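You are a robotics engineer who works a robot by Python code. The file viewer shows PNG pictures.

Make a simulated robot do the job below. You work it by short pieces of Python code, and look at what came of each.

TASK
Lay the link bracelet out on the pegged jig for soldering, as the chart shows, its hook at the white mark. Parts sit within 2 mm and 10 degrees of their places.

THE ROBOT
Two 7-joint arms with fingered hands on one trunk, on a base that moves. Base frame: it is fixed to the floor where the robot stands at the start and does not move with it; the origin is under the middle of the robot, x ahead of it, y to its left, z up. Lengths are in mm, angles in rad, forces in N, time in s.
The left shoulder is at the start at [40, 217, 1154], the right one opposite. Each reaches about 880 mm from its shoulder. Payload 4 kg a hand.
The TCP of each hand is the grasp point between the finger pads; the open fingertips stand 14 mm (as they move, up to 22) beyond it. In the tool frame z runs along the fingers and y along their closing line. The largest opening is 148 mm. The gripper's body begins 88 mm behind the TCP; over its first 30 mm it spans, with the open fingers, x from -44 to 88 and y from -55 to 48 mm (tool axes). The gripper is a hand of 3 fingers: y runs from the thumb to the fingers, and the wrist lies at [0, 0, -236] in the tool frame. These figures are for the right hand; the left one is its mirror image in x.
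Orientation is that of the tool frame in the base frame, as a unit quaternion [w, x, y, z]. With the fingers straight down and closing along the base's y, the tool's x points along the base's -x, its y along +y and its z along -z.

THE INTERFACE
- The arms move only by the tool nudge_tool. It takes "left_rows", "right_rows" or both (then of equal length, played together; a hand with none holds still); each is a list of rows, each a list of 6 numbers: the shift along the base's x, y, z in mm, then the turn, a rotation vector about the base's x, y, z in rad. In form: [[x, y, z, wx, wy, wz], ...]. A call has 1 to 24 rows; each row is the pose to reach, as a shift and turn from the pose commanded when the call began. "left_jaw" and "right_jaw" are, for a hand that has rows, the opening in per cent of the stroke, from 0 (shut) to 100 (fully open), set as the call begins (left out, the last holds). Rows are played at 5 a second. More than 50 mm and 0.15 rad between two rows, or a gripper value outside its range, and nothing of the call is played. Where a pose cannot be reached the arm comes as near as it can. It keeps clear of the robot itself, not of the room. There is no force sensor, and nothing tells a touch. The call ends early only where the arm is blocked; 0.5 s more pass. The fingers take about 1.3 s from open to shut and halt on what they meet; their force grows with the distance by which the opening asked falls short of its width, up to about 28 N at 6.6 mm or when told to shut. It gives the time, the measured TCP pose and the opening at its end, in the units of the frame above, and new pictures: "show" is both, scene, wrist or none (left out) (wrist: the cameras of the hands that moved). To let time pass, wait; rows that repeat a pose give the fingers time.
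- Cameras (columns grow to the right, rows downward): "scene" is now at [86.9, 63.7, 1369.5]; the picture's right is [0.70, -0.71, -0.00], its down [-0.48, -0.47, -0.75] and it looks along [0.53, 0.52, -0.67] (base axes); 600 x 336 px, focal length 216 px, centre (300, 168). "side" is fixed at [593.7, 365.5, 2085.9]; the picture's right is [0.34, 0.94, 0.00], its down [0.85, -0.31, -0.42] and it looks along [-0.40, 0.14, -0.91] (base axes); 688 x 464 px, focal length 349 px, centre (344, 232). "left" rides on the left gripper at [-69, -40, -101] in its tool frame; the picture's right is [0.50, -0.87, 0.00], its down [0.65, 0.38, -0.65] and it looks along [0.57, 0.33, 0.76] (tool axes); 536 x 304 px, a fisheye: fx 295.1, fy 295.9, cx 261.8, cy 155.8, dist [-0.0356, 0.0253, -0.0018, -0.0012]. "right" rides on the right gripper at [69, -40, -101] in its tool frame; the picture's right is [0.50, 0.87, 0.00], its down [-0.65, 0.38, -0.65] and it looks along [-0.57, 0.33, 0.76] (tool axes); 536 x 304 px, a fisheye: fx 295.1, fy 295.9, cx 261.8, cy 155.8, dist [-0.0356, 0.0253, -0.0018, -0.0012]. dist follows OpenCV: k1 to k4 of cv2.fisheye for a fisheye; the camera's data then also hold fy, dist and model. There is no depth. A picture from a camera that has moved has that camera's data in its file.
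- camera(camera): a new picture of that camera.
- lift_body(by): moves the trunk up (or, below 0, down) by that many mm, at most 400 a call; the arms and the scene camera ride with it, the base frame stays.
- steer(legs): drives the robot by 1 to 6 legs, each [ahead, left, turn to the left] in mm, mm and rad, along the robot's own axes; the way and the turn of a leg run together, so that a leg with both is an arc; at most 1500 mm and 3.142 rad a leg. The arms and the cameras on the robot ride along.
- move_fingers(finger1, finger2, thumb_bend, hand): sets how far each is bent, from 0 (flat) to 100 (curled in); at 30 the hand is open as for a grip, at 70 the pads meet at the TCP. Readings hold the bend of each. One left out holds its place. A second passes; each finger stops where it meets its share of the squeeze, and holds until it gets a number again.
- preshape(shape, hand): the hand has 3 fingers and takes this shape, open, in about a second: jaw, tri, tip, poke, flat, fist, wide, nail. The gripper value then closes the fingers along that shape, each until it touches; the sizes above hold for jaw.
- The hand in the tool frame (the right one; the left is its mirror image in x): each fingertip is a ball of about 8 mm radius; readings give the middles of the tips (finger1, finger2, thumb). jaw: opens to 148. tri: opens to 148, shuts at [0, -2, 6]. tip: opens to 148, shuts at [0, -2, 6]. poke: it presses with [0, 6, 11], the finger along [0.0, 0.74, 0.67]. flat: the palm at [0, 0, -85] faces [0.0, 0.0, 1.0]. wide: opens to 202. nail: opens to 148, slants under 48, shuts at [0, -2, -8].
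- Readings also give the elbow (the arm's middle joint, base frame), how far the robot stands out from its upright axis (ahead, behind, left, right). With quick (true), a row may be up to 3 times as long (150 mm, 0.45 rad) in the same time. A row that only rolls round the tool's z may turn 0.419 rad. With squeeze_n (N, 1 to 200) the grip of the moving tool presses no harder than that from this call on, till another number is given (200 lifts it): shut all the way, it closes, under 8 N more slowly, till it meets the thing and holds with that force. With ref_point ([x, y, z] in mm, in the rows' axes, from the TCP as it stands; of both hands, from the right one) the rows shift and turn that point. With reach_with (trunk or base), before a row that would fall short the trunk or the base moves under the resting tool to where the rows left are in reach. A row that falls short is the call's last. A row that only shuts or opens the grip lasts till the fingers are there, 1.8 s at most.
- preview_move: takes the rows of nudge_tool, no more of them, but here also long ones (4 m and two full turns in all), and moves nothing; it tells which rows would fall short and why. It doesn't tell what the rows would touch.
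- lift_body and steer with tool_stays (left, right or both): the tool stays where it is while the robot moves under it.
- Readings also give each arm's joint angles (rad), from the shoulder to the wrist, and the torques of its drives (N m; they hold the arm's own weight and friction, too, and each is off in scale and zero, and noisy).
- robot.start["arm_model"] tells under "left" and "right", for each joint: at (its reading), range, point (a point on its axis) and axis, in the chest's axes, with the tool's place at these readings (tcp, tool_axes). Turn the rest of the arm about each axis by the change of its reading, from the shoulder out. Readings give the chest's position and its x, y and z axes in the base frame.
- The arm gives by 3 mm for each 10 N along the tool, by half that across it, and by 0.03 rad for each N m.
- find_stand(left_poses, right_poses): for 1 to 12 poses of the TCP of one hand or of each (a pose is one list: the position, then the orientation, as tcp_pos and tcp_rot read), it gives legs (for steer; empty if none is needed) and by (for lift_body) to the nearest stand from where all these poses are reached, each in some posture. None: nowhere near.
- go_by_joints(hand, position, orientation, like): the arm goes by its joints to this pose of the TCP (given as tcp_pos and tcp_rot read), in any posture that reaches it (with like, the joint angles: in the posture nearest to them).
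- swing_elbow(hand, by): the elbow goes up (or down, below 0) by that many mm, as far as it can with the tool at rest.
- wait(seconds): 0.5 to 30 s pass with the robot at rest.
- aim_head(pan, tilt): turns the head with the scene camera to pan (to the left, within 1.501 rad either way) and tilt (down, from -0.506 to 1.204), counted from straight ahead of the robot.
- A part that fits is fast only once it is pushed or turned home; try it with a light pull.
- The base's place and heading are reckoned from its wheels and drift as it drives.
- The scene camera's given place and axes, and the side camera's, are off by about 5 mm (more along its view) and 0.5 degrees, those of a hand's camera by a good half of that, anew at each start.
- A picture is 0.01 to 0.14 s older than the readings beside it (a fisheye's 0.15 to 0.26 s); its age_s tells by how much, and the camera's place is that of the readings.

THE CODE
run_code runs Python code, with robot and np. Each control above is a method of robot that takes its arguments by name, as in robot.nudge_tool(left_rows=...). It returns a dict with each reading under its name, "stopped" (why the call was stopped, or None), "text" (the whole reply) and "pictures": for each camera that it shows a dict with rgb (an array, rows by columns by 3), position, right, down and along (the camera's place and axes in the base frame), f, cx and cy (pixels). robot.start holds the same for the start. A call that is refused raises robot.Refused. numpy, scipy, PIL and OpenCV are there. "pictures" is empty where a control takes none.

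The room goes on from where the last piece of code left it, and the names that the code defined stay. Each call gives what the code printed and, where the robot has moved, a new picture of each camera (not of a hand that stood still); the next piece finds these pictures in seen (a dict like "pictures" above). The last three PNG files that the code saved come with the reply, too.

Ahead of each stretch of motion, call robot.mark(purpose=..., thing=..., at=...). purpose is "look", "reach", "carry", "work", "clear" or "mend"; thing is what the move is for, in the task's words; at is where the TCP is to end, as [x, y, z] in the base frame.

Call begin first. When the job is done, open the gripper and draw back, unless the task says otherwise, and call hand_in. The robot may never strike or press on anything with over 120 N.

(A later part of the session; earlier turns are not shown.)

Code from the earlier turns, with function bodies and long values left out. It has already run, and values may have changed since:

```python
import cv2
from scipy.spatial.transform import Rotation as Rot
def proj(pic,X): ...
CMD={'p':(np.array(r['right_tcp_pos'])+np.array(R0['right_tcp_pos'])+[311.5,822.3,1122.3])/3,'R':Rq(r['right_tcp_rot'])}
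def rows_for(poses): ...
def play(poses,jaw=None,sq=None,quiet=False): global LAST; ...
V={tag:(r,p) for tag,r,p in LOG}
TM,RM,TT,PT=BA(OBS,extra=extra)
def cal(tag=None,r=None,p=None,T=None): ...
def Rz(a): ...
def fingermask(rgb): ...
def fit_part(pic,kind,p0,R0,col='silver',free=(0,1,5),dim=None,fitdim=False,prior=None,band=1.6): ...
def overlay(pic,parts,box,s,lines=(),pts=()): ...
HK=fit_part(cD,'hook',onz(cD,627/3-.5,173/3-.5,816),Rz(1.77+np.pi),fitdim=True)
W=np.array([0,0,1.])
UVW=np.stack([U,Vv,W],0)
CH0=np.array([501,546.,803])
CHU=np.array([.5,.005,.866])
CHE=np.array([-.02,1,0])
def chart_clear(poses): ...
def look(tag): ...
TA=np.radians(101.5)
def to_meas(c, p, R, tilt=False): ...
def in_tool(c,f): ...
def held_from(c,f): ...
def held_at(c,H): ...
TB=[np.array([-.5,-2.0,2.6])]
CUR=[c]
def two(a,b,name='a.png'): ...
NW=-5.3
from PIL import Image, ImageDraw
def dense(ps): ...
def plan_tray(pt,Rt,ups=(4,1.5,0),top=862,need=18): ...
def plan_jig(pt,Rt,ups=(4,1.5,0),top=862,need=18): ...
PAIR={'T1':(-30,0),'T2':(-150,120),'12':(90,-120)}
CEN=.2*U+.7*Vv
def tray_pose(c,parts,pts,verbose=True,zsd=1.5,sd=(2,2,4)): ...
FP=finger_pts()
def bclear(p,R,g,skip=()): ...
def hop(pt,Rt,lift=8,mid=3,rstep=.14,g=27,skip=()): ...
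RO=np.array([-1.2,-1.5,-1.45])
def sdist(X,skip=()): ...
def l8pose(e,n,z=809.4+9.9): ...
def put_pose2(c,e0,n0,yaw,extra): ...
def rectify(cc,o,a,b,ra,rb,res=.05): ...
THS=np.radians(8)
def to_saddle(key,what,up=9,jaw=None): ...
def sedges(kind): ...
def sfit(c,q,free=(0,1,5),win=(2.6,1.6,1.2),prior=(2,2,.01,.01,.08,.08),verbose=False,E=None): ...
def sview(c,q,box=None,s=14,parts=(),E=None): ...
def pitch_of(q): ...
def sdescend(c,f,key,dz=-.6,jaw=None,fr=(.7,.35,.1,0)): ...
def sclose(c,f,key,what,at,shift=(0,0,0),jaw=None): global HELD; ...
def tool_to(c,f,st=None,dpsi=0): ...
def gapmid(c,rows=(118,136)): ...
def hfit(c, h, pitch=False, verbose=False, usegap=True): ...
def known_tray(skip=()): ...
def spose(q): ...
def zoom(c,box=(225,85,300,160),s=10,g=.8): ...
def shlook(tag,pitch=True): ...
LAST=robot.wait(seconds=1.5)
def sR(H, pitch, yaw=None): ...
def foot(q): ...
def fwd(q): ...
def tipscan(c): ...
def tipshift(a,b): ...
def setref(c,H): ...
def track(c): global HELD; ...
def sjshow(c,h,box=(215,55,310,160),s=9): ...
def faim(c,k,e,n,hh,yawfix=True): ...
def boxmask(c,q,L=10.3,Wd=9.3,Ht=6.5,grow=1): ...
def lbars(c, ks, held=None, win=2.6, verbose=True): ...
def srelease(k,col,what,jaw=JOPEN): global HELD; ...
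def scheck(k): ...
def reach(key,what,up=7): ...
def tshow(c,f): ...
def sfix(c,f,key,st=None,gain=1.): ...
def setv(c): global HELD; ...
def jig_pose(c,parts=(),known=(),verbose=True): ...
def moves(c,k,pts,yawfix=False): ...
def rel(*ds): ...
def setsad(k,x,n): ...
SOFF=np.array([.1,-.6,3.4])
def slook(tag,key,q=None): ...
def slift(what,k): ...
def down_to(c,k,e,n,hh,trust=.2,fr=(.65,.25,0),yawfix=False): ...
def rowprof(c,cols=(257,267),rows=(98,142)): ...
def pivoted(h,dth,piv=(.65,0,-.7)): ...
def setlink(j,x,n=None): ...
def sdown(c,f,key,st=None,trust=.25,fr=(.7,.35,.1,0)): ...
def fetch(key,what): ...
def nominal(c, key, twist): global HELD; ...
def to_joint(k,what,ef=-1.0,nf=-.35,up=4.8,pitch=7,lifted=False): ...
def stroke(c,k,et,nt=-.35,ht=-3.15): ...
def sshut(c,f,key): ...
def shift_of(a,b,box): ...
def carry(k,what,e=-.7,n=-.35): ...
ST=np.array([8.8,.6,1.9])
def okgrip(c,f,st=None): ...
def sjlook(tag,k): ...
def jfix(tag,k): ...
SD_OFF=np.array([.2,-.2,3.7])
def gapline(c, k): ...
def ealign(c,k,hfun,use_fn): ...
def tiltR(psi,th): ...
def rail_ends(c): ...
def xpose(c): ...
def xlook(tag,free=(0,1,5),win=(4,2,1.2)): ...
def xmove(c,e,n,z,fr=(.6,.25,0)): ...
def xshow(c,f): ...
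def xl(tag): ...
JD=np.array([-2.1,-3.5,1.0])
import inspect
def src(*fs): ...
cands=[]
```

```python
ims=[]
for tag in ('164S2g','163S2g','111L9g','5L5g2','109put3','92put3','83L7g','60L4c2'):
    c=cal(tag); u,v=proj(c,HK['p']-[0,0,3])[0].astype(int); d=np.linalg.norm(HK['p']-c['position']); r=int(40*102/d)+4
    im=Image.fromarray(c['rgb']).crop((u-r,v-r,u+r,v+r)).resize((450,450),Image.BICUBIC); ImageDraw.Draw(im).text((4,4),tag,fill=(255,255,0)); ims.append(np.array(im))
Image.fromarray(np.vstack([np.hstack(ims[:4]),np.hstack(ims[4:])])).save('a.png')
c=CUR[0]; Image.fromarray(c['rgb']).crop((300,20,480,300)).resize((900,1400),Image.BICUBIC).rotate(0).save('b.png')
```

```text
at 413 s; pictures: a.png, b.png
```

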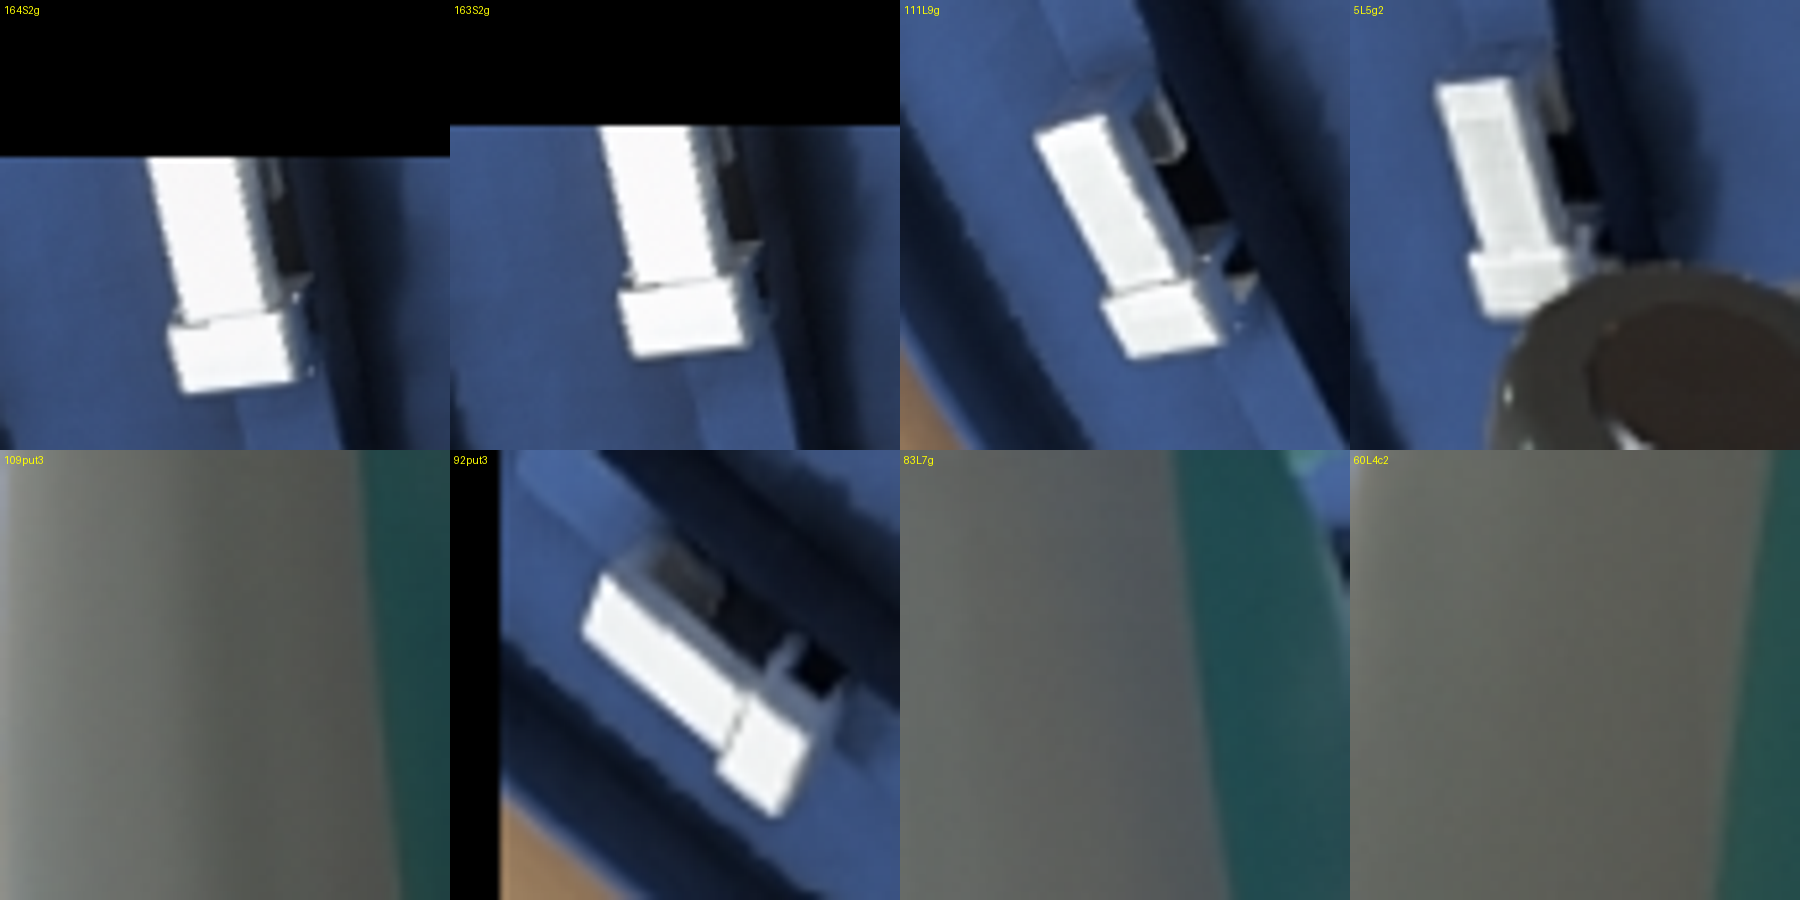

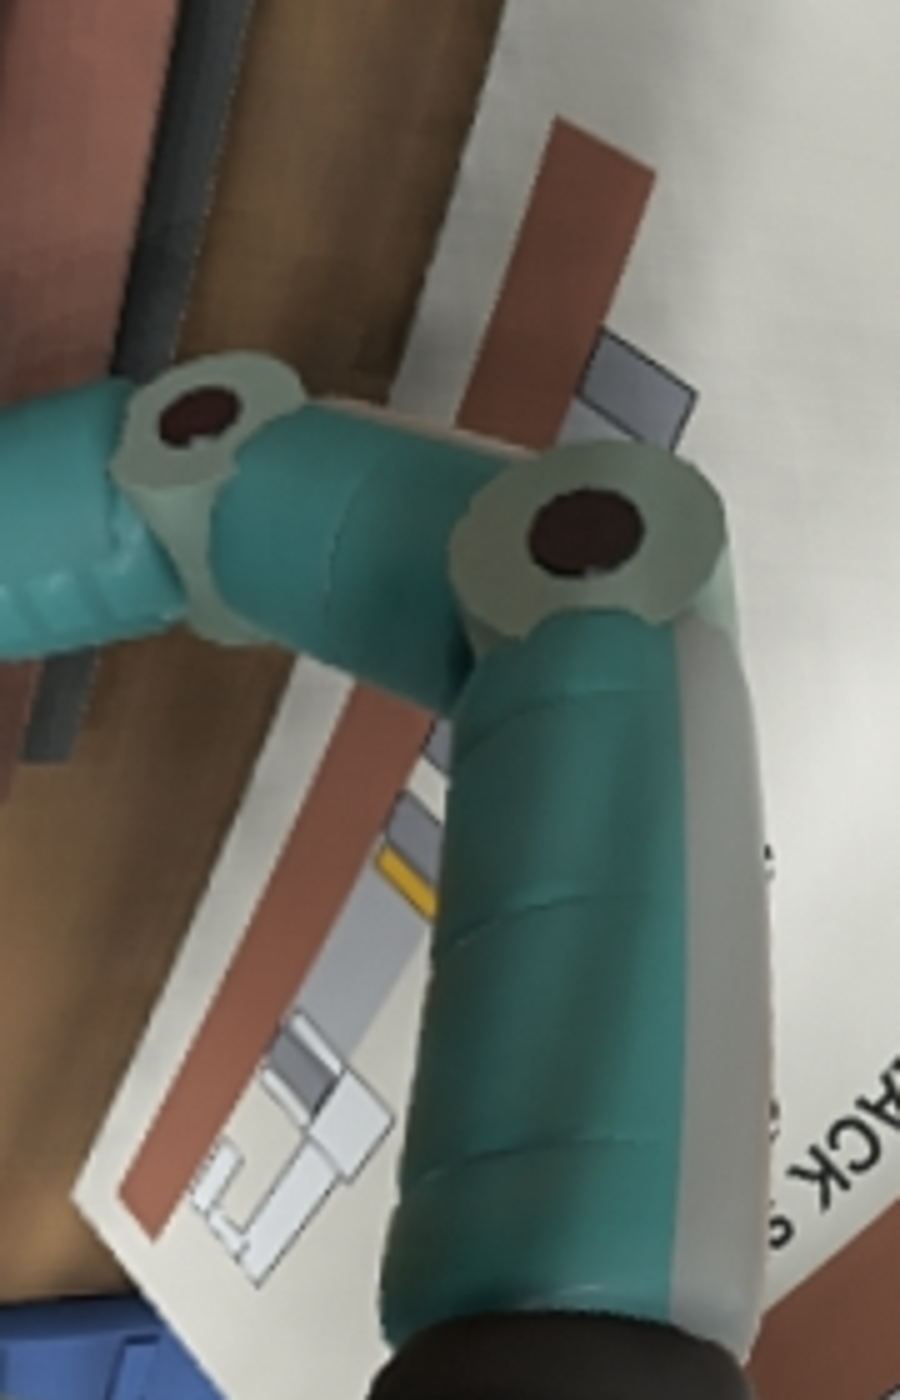

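```python
print(CH0,CHU,CHE)
def rect(c,b0,b1,a0,a1,s=10):
    bs=np.arange(b1,b0,-1/s); as_=np.arange(a1,a0,-1/s); B,A=np.meshgrid(bs,as_)
    X=CH0+A[...,None]*CHU+B[...,None]*CHE; uv=proj(c,X.reshape(-1,3)).reshape(*A.shape,2).astype(np.float32)
    return cv2.remap(c['rgb'],uv[...,0],uv[...,1],cv2.INTER_CUBIC)
import cv2
good=[]
for tag in V:
    c=cal(tag); X=CH0+45*CHU+45*CHE; d=X-c['position']
    if d@c['along']<=0: continue
    uv=proj(c,X)[0]
    if 20<uv[0]<515 and 20<uv[1]<284:
        u,v=uv.astype(int); pat=c['rgb'][v-15:v+15,u-15:u+15]
        nrm=np.cross(CHU,CHE); good.append((round(np.linalg.norm(d)/abs(d@nrm/np.linalg.norm(d))**.5),tag,uv.round(),round(float((pat.mean(2)>140).mean()),2)))
good=[g for g in sorted(good,key=lambda x:x[0]) if g[3]>.6]; print(good[:12])
ims=[rect(cal(g[1]),0,110,0,75,8) for g in good[:12:3]]
Image.fromarray(np.vstack([np.hstack(ims[:2]),np.hstack(ims[2:4])])).save('a.png')
```

```text
[501. 546. 803.] [0.5  0.01 0.87] [-0.02  1.    0.  ]
Traceback (most recent call last):
  File "code285", line 9, in <module>
    c=cal(tag); X=CH0+45*CHU+45*CHE; d=X-c['position']
  File "code20", line 5, in cal
    if T is None: T=TT[tag] if tag in TT else toolprior(r,p)
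                                              ~~~~~~~~~^^^^^
  File "code19", line 7, in toolprior
    c,Rc=campose(p); Rt1=Rq(r['right_tcp_rot']); t1=np.array(r['right_tcp_pos'])
                            ~^^^^^^^^^^^^^^^^^
KeyError: 'right_tcp_rot'
at 413 s; pictures: none, as the robot has not moved
```

```python
good=[]
for tag in V:
    try: c=cal(tag)
    except Exception: continue
    X=CH0+45*CHU+45*CHE; d=X-c['position']
    if d@c['along']<=0: continue
    uv=proj(c,X)[0]
    if 20<uv[0]<515 and 20<uv[1]<284:
        u,v=uv.astype(int); pat=c['rgb'][v-15:v+15,u-15:u+15]
        nrm=np.cross(CHU,CHE); good.append((round(np.linalg.norm(d)/abs(d@nrm/np.linalg.norm(d))**.5),tag,uv.round(),round(float((pat.mean(2)>140).mean()),2)))
good=[g for g in sorted(good,key=lambda x:x[0]) if g[3]>.6]; print(good[:12])
ims=[rect(cal(g[1]),0,110,0,75,8) for g in good[:12:3]]
Image.fromarray(np.vstack([np.hstack(ims[:2]),np.hstack(ims[2:4])])).save('a.png')
```

```text
[(338, '246in', array([355., 271.]), 0.99), (339, '245near', array([355., 271.]), 0.99), (340, '247seat', array([356., 277.]), 1.0), (340, '248rel', array([355., 277.]), 0.99), (342, '244hover', array([366., 263.]), 0.85), (351, '130hover', array([352., 243.]), 1.0), (352, '131seat', array([363., 245.]), 1.0), (352, '132seat', array([361., 245.]), 0.99), (354, '133seat', array([360., 247.]), 1.0), (354, '134rel', array([360., 247.]), 1.0), (382, '223hover', array([360., 277.]), 0.99), (384, '228seat', array([364., 281.]), 0.85)]
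at 413 s; pictures: a.png
```

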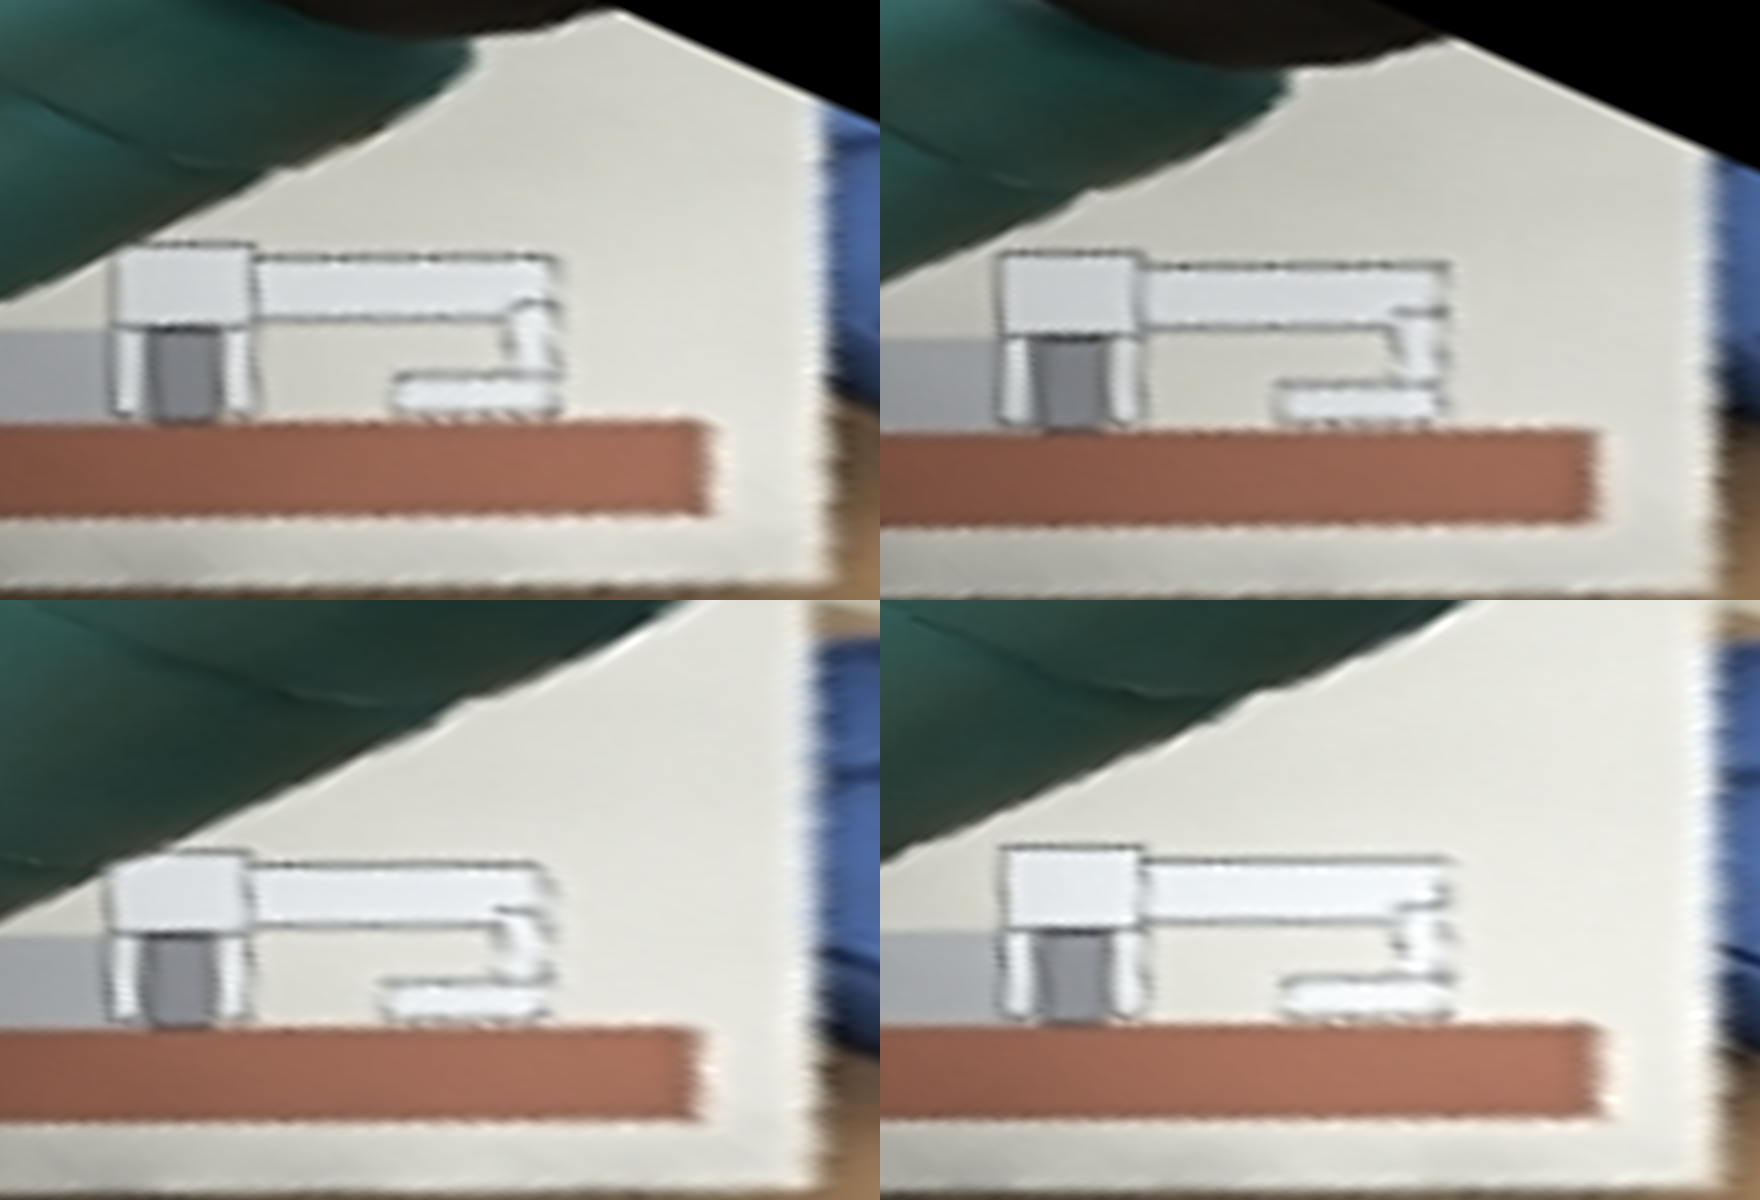

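```python
print(FP.shape, FP.min(0),FP.max(0), CEN,NW,W,PAIR,THS)
import matplotlib
```

```text
(1277, 3) [  0.  -10.  -35.5] [49.2 10.   4.3] [0.52 0.51 0.  ] -5.3 [0. 0. 1.] {'T1': (-30, 0), 'T2': (-150, 120), '12': (90, -120)} 0.13962634015954636
Traceback (most recent call last):
  File "code287", line 2, in <module>
    import matplotlib
ModuleNotFoundError: No module named 'matplotlib'
at 413 s; pictures: none, as the robot has not moved
```

```python
for tag in ('95c','112c','120c','129l','137G1c','151G2c','154G2c','165S2c','175B1c','186S1c','195G3c','204S3c','214B2c','222S4c','243G1c','244hover','247seat','248rel'):
    r=V[tag][0]; print(tag,r['right_finger_gap'],{k:v for k,v in r.items() if 'right' in k and ('tip' in k or 'bend' in k or 'finger' in k)})
im=Image.new('RGB',(1000,500),'white'); d=ImageDraw.Draw(im)
for p in FP:
    d.point((100+p[0]*12,300+p[2]*12),fill='black'); d.point((600+p[0]*12,250+p[1]*12),fill='black')
im.save('b.png')
two(zoom(cal('243G1c'),(215,75,310,185),9),zoom(cal('244hover'),(215,75,310,185),9))
```

```text
95c 16.1 {'right_finger_gap': 16.1, 'right_bend': [71.0, 74.0, 59.0], 'right_fingertips': [[13.0, 10.4, -8.3], [-10.9, 5.6, -11.3], [-0.2, -16.5, -8.0]]}
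112c 18.8 {'right_finger_gap': 18.8, 'right_bend': [71.0, 73.0, 58.0], 'right_fingertips': [[12.9, 8.8, -9.6], [-11.7, 6.2, -10.4], [-0.6, -17.4, -8.5]]}
120c 23.5 {'right_finger_gap': 23.5, 'right_bend': [70.0, 71.0, 57.0], 'right_fingertips': [[15.7, 9.7, -9.1], [-15.2, 8.6, -8.3], [0.1, -18.2, -9.6]]}
129l 16.6 {'right_finger_gap': 16.6, 'right_bend': [71.0, 73.0, 58.0], 'right_fingertips': [[14.3, 8.7, -8.2], [-11.0, 5.9, -11.4], [0.8, -16.9, -7.6]]}
137G1c 8.7 {'right_finger_gap': 8.7, 'right_bend': [74.0, 75.0, 61.0], 'right_fingertips': [[9.6, 6.6, -9.1], [-6.8, 3.8, -11.1], [0.2, -12.4, -7.9]]}
151G2c 9.7 {'right_finger_gap': 9.7, 'right_bend': [73.0, 74.0, 61.0], 'right_fingertips': [[9.4, 8.5, -7.8], [-8.9, 4.4, -10.7], [0.4, -12.6, -7.9]]}
154G2c 10.8 {'right_finger_gap': 10.8, 'right_bend': [72.0, 73.0, 60.0], 'right_fingertips': [[12.4, 6.8, -8.0], [-10.4, 5.5, -8.5], [0.4, -12.6, -7.9]]}
165S2c 11.1 {'right_finger_gap': 11.1, 'right_bend': [72.0, 73.0, 61.0], 'right_fingertips': [[12.5, 6.7, -8.2], [-9.9, 6.7, -9.6], [-0.3, -13.3, -7.9]]}
175B1c 9.1 {'right_finger_gap': 9.1, 'right_bend': [72.0, 73.0, 61.0], 'right_fingertips': [[12.6, 6.7, -7.7], [-10.2, 6.1, -9.3], [0.1, -13.2, -8.1]]}
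186S1c 9.5 {'right_finger_gap': 9.5, 'right_bend': [72.0, 73.0, 61.0], 'right_fingertips': [[11.0, 7.0, -8.5], [-9.2, 5.3, -9.3], [0.3, -12.5, -7.6]]}
195G3c 10.3 {'right_finger_gap': 10.3, 'right_bend': [72.0, 73.0, 60.0], 'right_fingertips': [[11.2, 7.1, -7.9], [-10.0, 6.4, -8.9], [0.5, -14.2, -8.6]]}
204S3c 9.9 {'right_finger_gap': 9.9, 'right_bend': [72.0, 73.0, 60.0], 'right_fingertips': [[11.5, 5.7, -7.6], [-10.0, 6.2, -8.8], [0.4, -13.0, -8.2]]}
214B2c 9.5 {'right_finger_gap': 9.5, 'right_bend': [72.0, 73.0, 61.0], 'right_fingertips': [[10.9, 6.7, -8.7], [-10.0, 5.7, -9.3], [0.4, -12.9, -7.9]]}
222S4c 11.7 {'right_finger_gap': 11.7, 'right_bend': [72.0, 73.0, 60.0], 'right_fingertips': [[11.9, 6.8, -9.0], [-11.2, 5.8, -9.9], [0.3, -12.7, -9.2]]}
243G1c 10.6 {'right_finger_gap': 10.6, 'right_bend': [72.0, 73.0, 60.0], 'right_fingertips': [[10.9, 7.3, -8.6], [-9.5, 6.4, -9.1], [-0.2, -14.1, -7.8]]}
244hover 10.6 {'right_finger_gap': 10.6, 'right_bend': [72.0, 73.0, 60.0], 'right_fingertips': [[10.9, 7.3, -8.6], [-9.5, 6.4, -9.1], [-0.2, -14.1, -7.8]]}
247seat 10.6 {'right_finger_gap': 10.6, 'right_bend': [72.0, 73.0, 60.0], 'right_fingertips': [[10.9, 7.3, -8.6], [-9.5, 6.4, -9.1], [-0.2, -14.1, -7.8]]}
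248rel 16.2 {'right_finger_gap': 16.2, 'right_bend': [71.0, 71.0, 59.0], 'right_fingertips': [[14.4, 8.8, -8.3], [-13.2, 8.1, -7.9], [-1.1, -16.1, -7.6]]}
at 413 s; pictures: b.png, a.png
```

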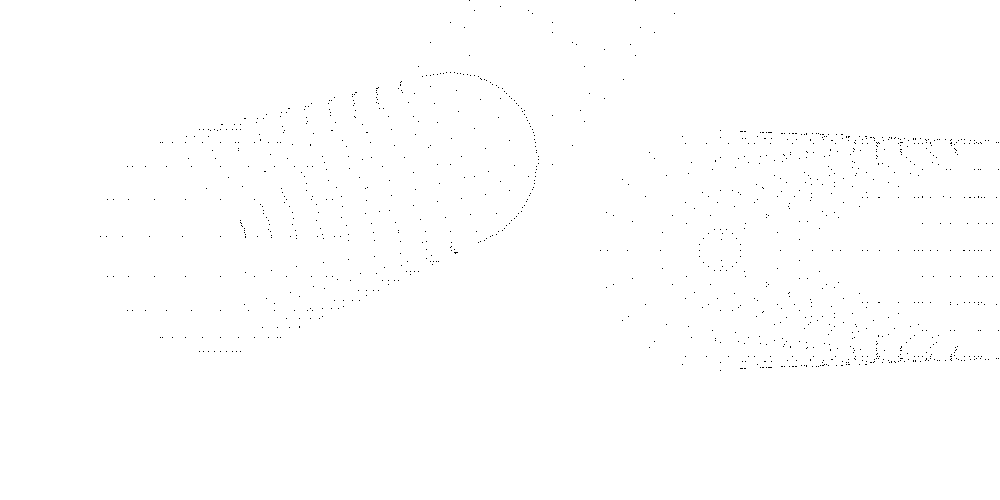

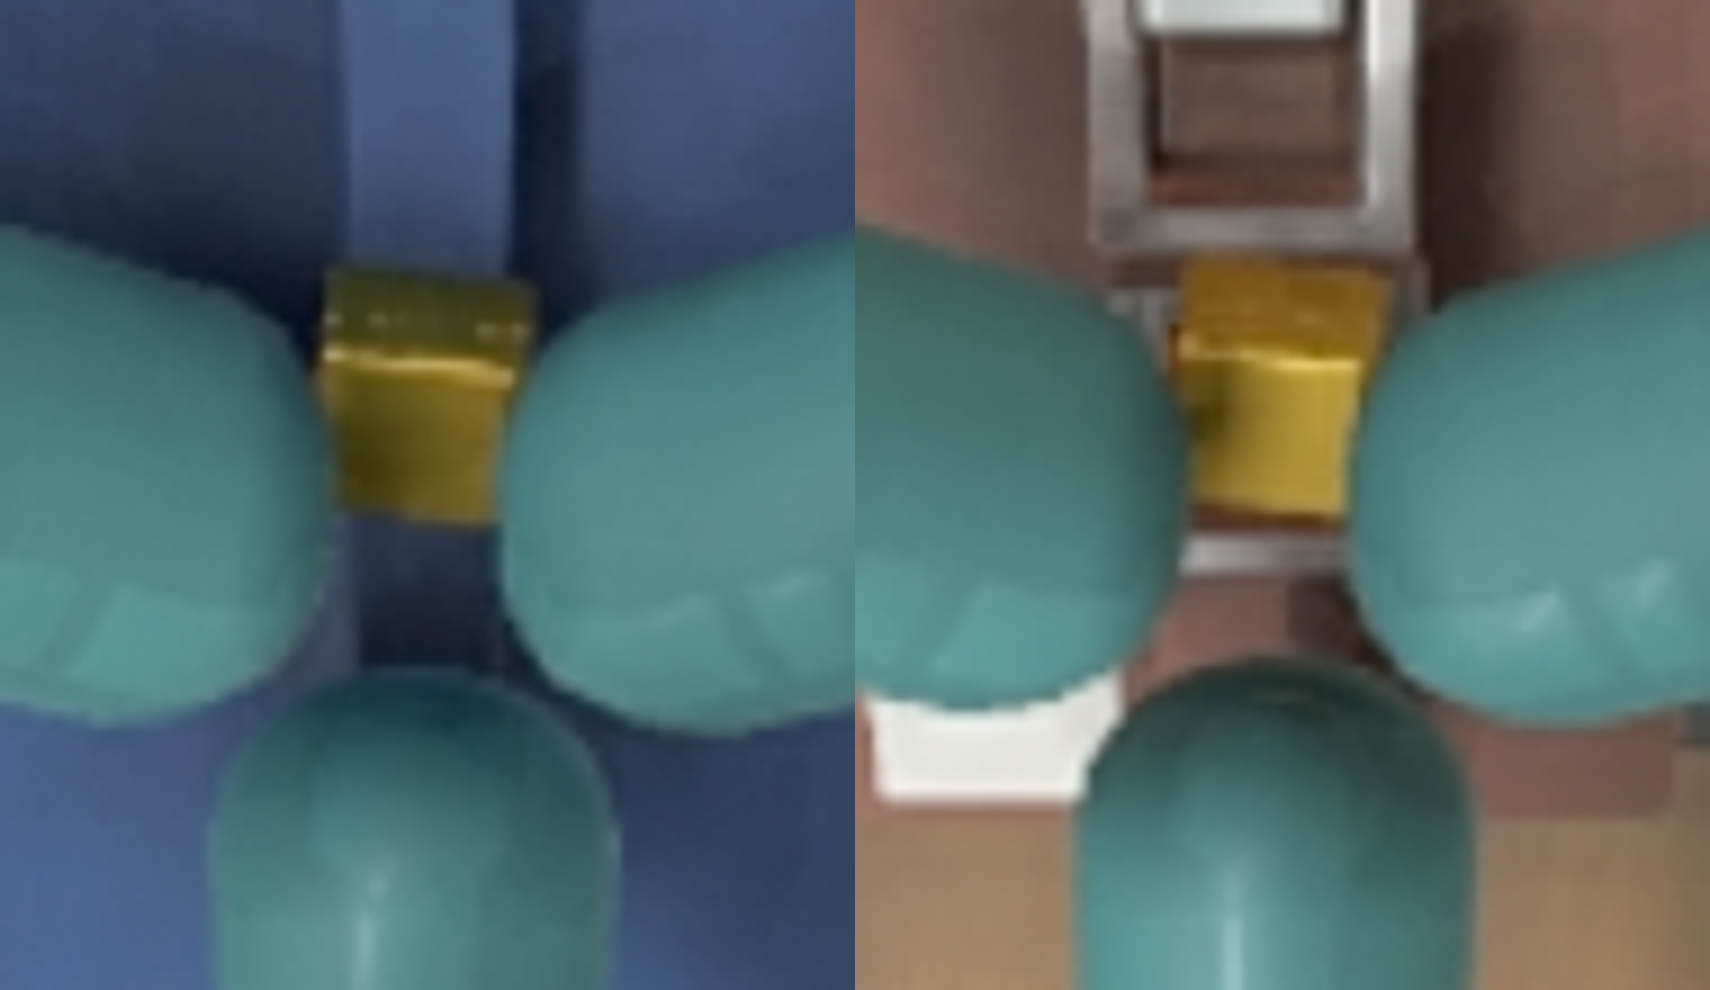

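```python
def hwire(hl=5.6,hw=8.7,bw=6.4,L=18.7,Ht=6.7,hb=3.3,lt=1.05,bt=.45):
    x1=L/2; x0=x1-hl; Ls=[]
    for s in (-1,1):
        y=s*hw/2; Ls.append([(x1,y,0),(x1,y,-Ht),(x1-lt,y,-Ht),(x1-lt,y,-hb),(x0+lt,y,-hb),(x0+lt,y,-Ht),(x0,y,-Ht),(x0,y,0),(x1,y,0)])
        y=s*bw/2; Ls.append([(x0,y,-bt),(-x1,y,-bt),(-x1,y,-Ht),(-x1+7,y,-Ht),(-x1+7,y,-Ht+1.5),(-x1+1.9,y,-Ht+1.5),(-x1+1.9,y,-3.0),(x0,y,-3.0)])
    for x,z,w_ in ((x1,0,hw),(x0,0,hw),(x1,-Ht,hw),(-x1,-bt,bw),(-x1,-Ht,bw)): Ls.append([(x,-w_/2,z),(x,w_/2,z)])
    return [np.array(l,float) for l in Ls]
ims=[]
for tag in ('111L9g','5L5g2','92put3','110L9h3','1L5h','163S2g'):
    c=cal(tag); f=fit_part(c,'hook',HK['p'],HK['R']); f=fit_part(c,'hook',f['p'],f['R'])
    u,v=proj(c,f['p']-[0,0,3])[0].astype(int); r=30; box=(u-r,max(0,v-r),u+r,max(0,v-r)+2*r)
    print(tag,f['p'],round(np.degrees(f['yaw']),1),round(f['rms'],1))
    ims.append(np.array(overlay(c,[],box,10,lines=[f['p']+[0,0,.3]+l@f['R'].T for l in hwire()])))
Image.fromarray(np.vstack([np.hstack(ims[:3]),np.hstack(ims[3:])])).save('a.png')
```

```text
111L9g [466.5  445.39 816.  ] -81.5 20.0
5L5g2 [460.5  447.53 816.  ] -80.3 32.4
92put3 [468.84 443.43 816.  ] -81.3 22.8
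110L9h3 [465.6  443.39 816.  ] -81.0 18.7
1L5h [461.96 445.61 816.  ] -79.9 16.2
163S2g [465.24 445.53 816.  ] -80.6 22.1
at 413 s; pictures: a.png
```

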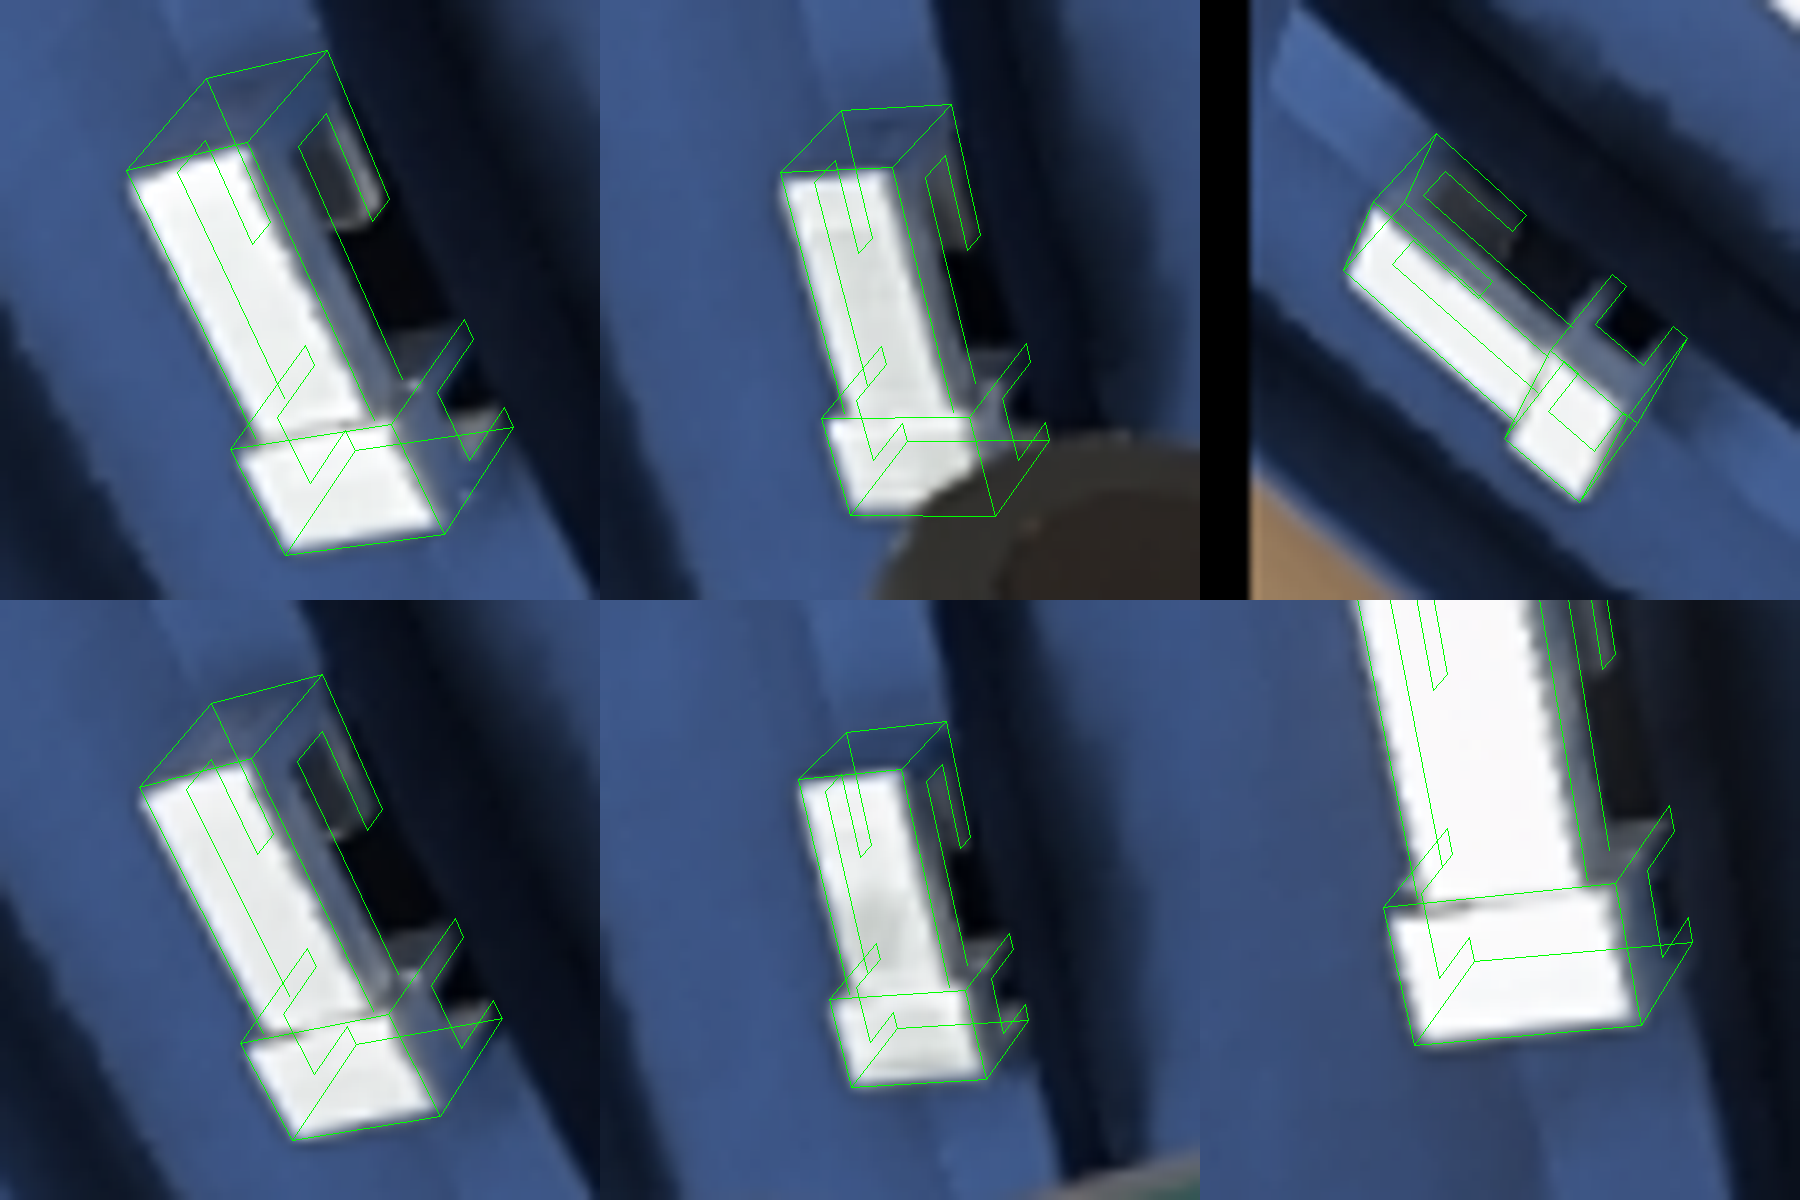

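```python
def psi_of(R):
    u=R@UVW[0]; return np.arctan2(u[1],u[0])
def turnpath(way,psi1,Rend,n,hold=2,last=0):
    # rows along a smoothed way; the hand turns about the upright from its present psi to psi1
    pts=np.array([CMD['p']]+[np.array(w,float) for w in way])
    for it in range(3):
        new=[pts[0]]
        for i in range(1,len(pts)-1):
            a,b,c_=pts[i-1],pts[i],pts[i+1]; cut=(30,10,4)[it]
            new+=[b+(a-b)*min(.4,cut/np.linalg.norm(a-b)),b+(c_-b)*min(.4,cut/np.linalg.norm(c_-b))]
        pts=np.array(new+[pts[-1]])
    s=np.r_[0,np.cumsum(np.linalg.norm(np.diff(pts,axis=0),axis=1))]; L=s[-1]
    x=np.linspace(0,1,n); w=.22+np.sin(np.pi*x)**1.2; t=np.cumsum(w)/w.sum()
    wr=np.ones(n); wr[:hold]=0; wr[hold]=.5; 
    if last: wr[-last:]=0
    wr[n-last-1]=.5; tr=np.cumsum(wr)/wr.sum()
    p0=psi_of(CMD['R']); dpsi=psi1-p0; res=Rot.from_matrix((Rz(dpsi)@CMD['R']).T@Rend).as_rotvec()
    return [(np.array([np.interp(a*L,s,pts[:,k]) for k in range(3)]),Rz(dpsi*b)@CMD['R']@Rot.from_rotvec(res*b).as_matrix()) for a,b in zip(t,tr)]
PH=TA-np.pi; RH=tiltR(PH,8); print(np.degrees(psi_of(CMD['R'])),np.degrees(psi_of(RH)),np.degrees(HK['yaw']),CMD['p'],LAST['right_joints'] if 'right_joints' in LAST else [k for k in LAST if 'right' in k])
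STH=np.array([8.0,.6,1.9]); HCOM=np.array([.3,0,-.45])
HK['p'][2]=816.2
pg=HK['p']+HK['R']@HCOM-RH@(UVW.T@STH); print(pg, bclear(pg,RH,17,('H',)) if False else '')
for g_ in (17,7): print(g_,bclear(pg,RH,g_))
for wx,wy,top in ((430,560,868),(415,560,868),(420,520,875),(405,540,870)):
    ps=turnpath([CMD['p']+[0,0,16],[CMD['p'][0]-4,CMD['p'][1]-25,top],[wx,wy,top+3],pg+[-6,10,38],pg+[0,0,20]],PH,RH,24,hold=2)
    rv=[np.linalg.norm(Rot.from_matrix(b[1]@a[1].T).as_rotvec()) for a,b in zip(ps,ps[1:])]
    print(wx,wy,round(chart_clear(dense(ps))),max(rv),max(np.linalg.norm(b[0]-a[0]) for a,b in zip(ps,ps[1:])),[round(p[0][2]-CMD['p'][2],1) for p in ps[:5]])
```

```text
95.7729998496405 -79.21619713443192 -79.45736102822886 [436.83 714.08 831.73] ['right_tcp_pos', 'right_tcp_rot', 'right_finger_gap', 'right_shape', 'right_bend', 'right_fingertips', 'right_joint angles', 'right_joint torques', 'right_elbow', "right joints allow a turn about the tool's z of"]
[464.32 451.45 818.74] 
17 {'f1': ('rim', 7.2, 'H', 3.9), 'f2': ('rim', 7.0, 'H', 8.7), 'th': ('rail0', 8.5, 'H', 3.8)}
7 {'f1': ('rail0', 6.1, 'H', 0.5), 'f2': ('rail0', 6.7, 'H', 4.4), 'th': ('rail0', 6.1, 'H', 0.4)}
430 560 29 0.1455461126065148 18.687597173359787 [np.float64(3.4), np.float64(8.0), np.float64(14.1), np.float64(21.1), np.float64(27.5)]
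415 560 29 0.1455461126065148 18.9710927721534 [np.float64(3.4), np.float64(8.1), np.float64(14.3), np.float64(21.4), np.float64(27.6)]
420 520 29 0.1455461126065148 19.456819264993193 [np.float64(3.5), np.float64(8.4), np.float64(14.8), np.float64(22.5), np.float64(30.6)]
405 540 29 0.1455461126065148 19.47436768617665 [np.float64(3.5), np.float64(8.4), np.float64(14.7), np.float64(22.0), np.float64(28.8)]
at 413 s; pictures: none, as the robot has not moved
```

```python
ps=turnpath([CMD['p']+[0,0,16],[CMD['p'][0]-3,CMD['p'][1]-25,866],[432,560,870],pg+[-5,10,34],pg-SOFF+[0,0,14]],PH,RH,24,hold=2)
print([round(chart_clear([p])) for p in ps]); print(np.round([p[0] for p in ps],0).tolist())
r=robot.preview_move(right_rows=rows_for(ps)); print(r['text'])
print(LAST['right_joint angles'],LAST["right joints allow a turn about the tool's z of"],LAST['right_elbow']); print([j['range'] for j in robot.start['arm_model']['right']['joints']] if 'joints' in robot.start['arm_model']['right'] else robot.start['arm_model']['right'])
```

```text
[29, 32, 33, 34, 35, 35, 37, 39, 42, 45, 48, 44, 41, 38, 37, 39, 33, 36, 48, 62, 76, 85, 72, 63]
[[437.0, 714.0, 835.0], [437.0, 713.0, 840.0], [436.0, 710.0, 846.0], [436.0, 705.0, 853.0], [435.0, 697.0, 858.0], [434.0, 685.0, 862.0], [434.0, 671.0, 864.0], [433.0, 656.0, 866.0], [433.0, 639.0, 868.0], [433.0, 622.0, 868.0], [433.0, 603.0, 869.0], [433.0, 584.0, 868.0], [436.0, 566.0, 867.0], [438.0, 547.0, 866.0], [441.0, 530.0, 864.0], [445.0, 514.0, 862.0], [449.0, 499.0, 859.0], [453.0, 486.0, 855.0], [456.0, 475.0, 851.0], [459.0, 466.0, 846.0], [461.0, 460.0, 841.0], [463.0, 456.0, 836.0], [464.0, 453.0, 832.0], [464.0, 452.0, 829.0]]
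every row is in reach
right fingertips at the last pose, as now bent (base frame): [[450.0, 439.0, 838.0], [460.0, 464.0, 841.0], [479.0, 444.0, 838.0]]
[1.532, 0.483, -1.808, 1.841, -2.166, 1.628, -1.484] [4.887, -1.571] [440.5, 446.6, 1140.7]
{'at': [1.94988, 0.13806, -1.3528, 1.72927, -1.9237, 2.19423, 2.47226], 'range': [[-1.15192, 2.96706], [-0.40143, 2.56563], [-2.56563, 2.56563], [0.03491, 2.51327], [-2.86234, 2.86234], [-2.86234, 2.86234], [-3.00197, 3.00197]], 'point': [[35.8, -149.1, 0.6], [35.8, -219.2, 0.5], [136.5, -234.4, 41.0], [372.7, -240.7, 143.1], [391.1, -153.4, 172.2], [371.9, 31.0, 208.4], [372.2, 31.2, 153.4]], 'axis': [[0.0, -1.0, -0.0023], [0.3735, 0.0021, -0.9276], [0.9188, -0.1384, 0.3696], [-0.3922, -0.2163, 0.8941], [-0.1018, 0.9762, 0.1915], [-0.6764, 0.5401, -0.5008], [0.0046, 0.0046, -1.0]], 'slides': [False, False, False, False, False, False, False], 'tcp': [373.0, 32.0, -27.2], 'tool_axes': [[-1.0, 0.0009, -0.0046], [0.0009, 1.0, 0.0046], [0.0046, 0.0046, -1.0]]}
at 413 s; pictures: scene, side
```

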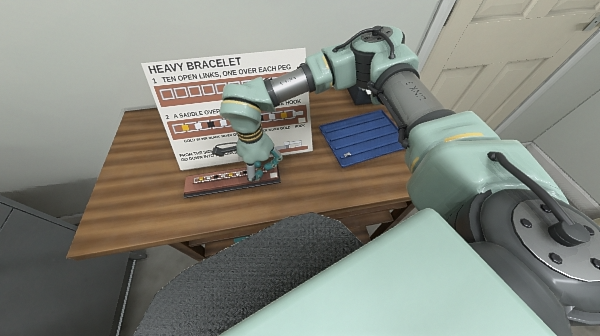

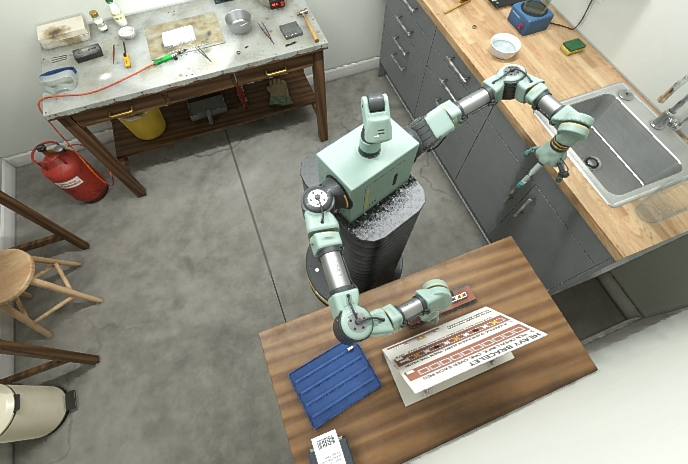

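```python
robot.mark(purpose="reach", thing="the hook", at=[float(v) for v in pg])
play(ps); TB[0]=SOFF.copy()
c=look('Hh'); t,R=c['T']; print('read-cmd',t-CMD['p'],LAST['right_joint angles'])
c=tray_pose(c,[HK],[]); print('true-cmd',c['T'][0]-CMD['p'])
def hshow(c,q,box=(215,60,310,175),s=8,extra=()):
    two(zoom(c,box,s),overlay(c,list(extra),box,s,lines=[q['p']+l@q['R'].T for l in hwire()]))
hshow(c,HK)
```

```text
t 418.8 tcp [463.1, 450.4, 831.7] err [-1.12 -1.65  2.36] rot err(mrad) [ 2.  2. -2.] gap 16.8 stopped None
(pictures until still: 4 )
read-cmd [-0.93 -1.39  2.27] [1.124, 1.271, -1.339, 1.995, -2.15, 1.597, 0.911]
tray fix [ 2.5   0.3   1.95 -0.91 -0.65  8.09] sd [0.46 2.02 0.44] edges 14 pts 0 rms 1.04
true-cmd [ 1.57 -1.09  4.23]
at 419 s; pictures: scene, right, side, a.png
```

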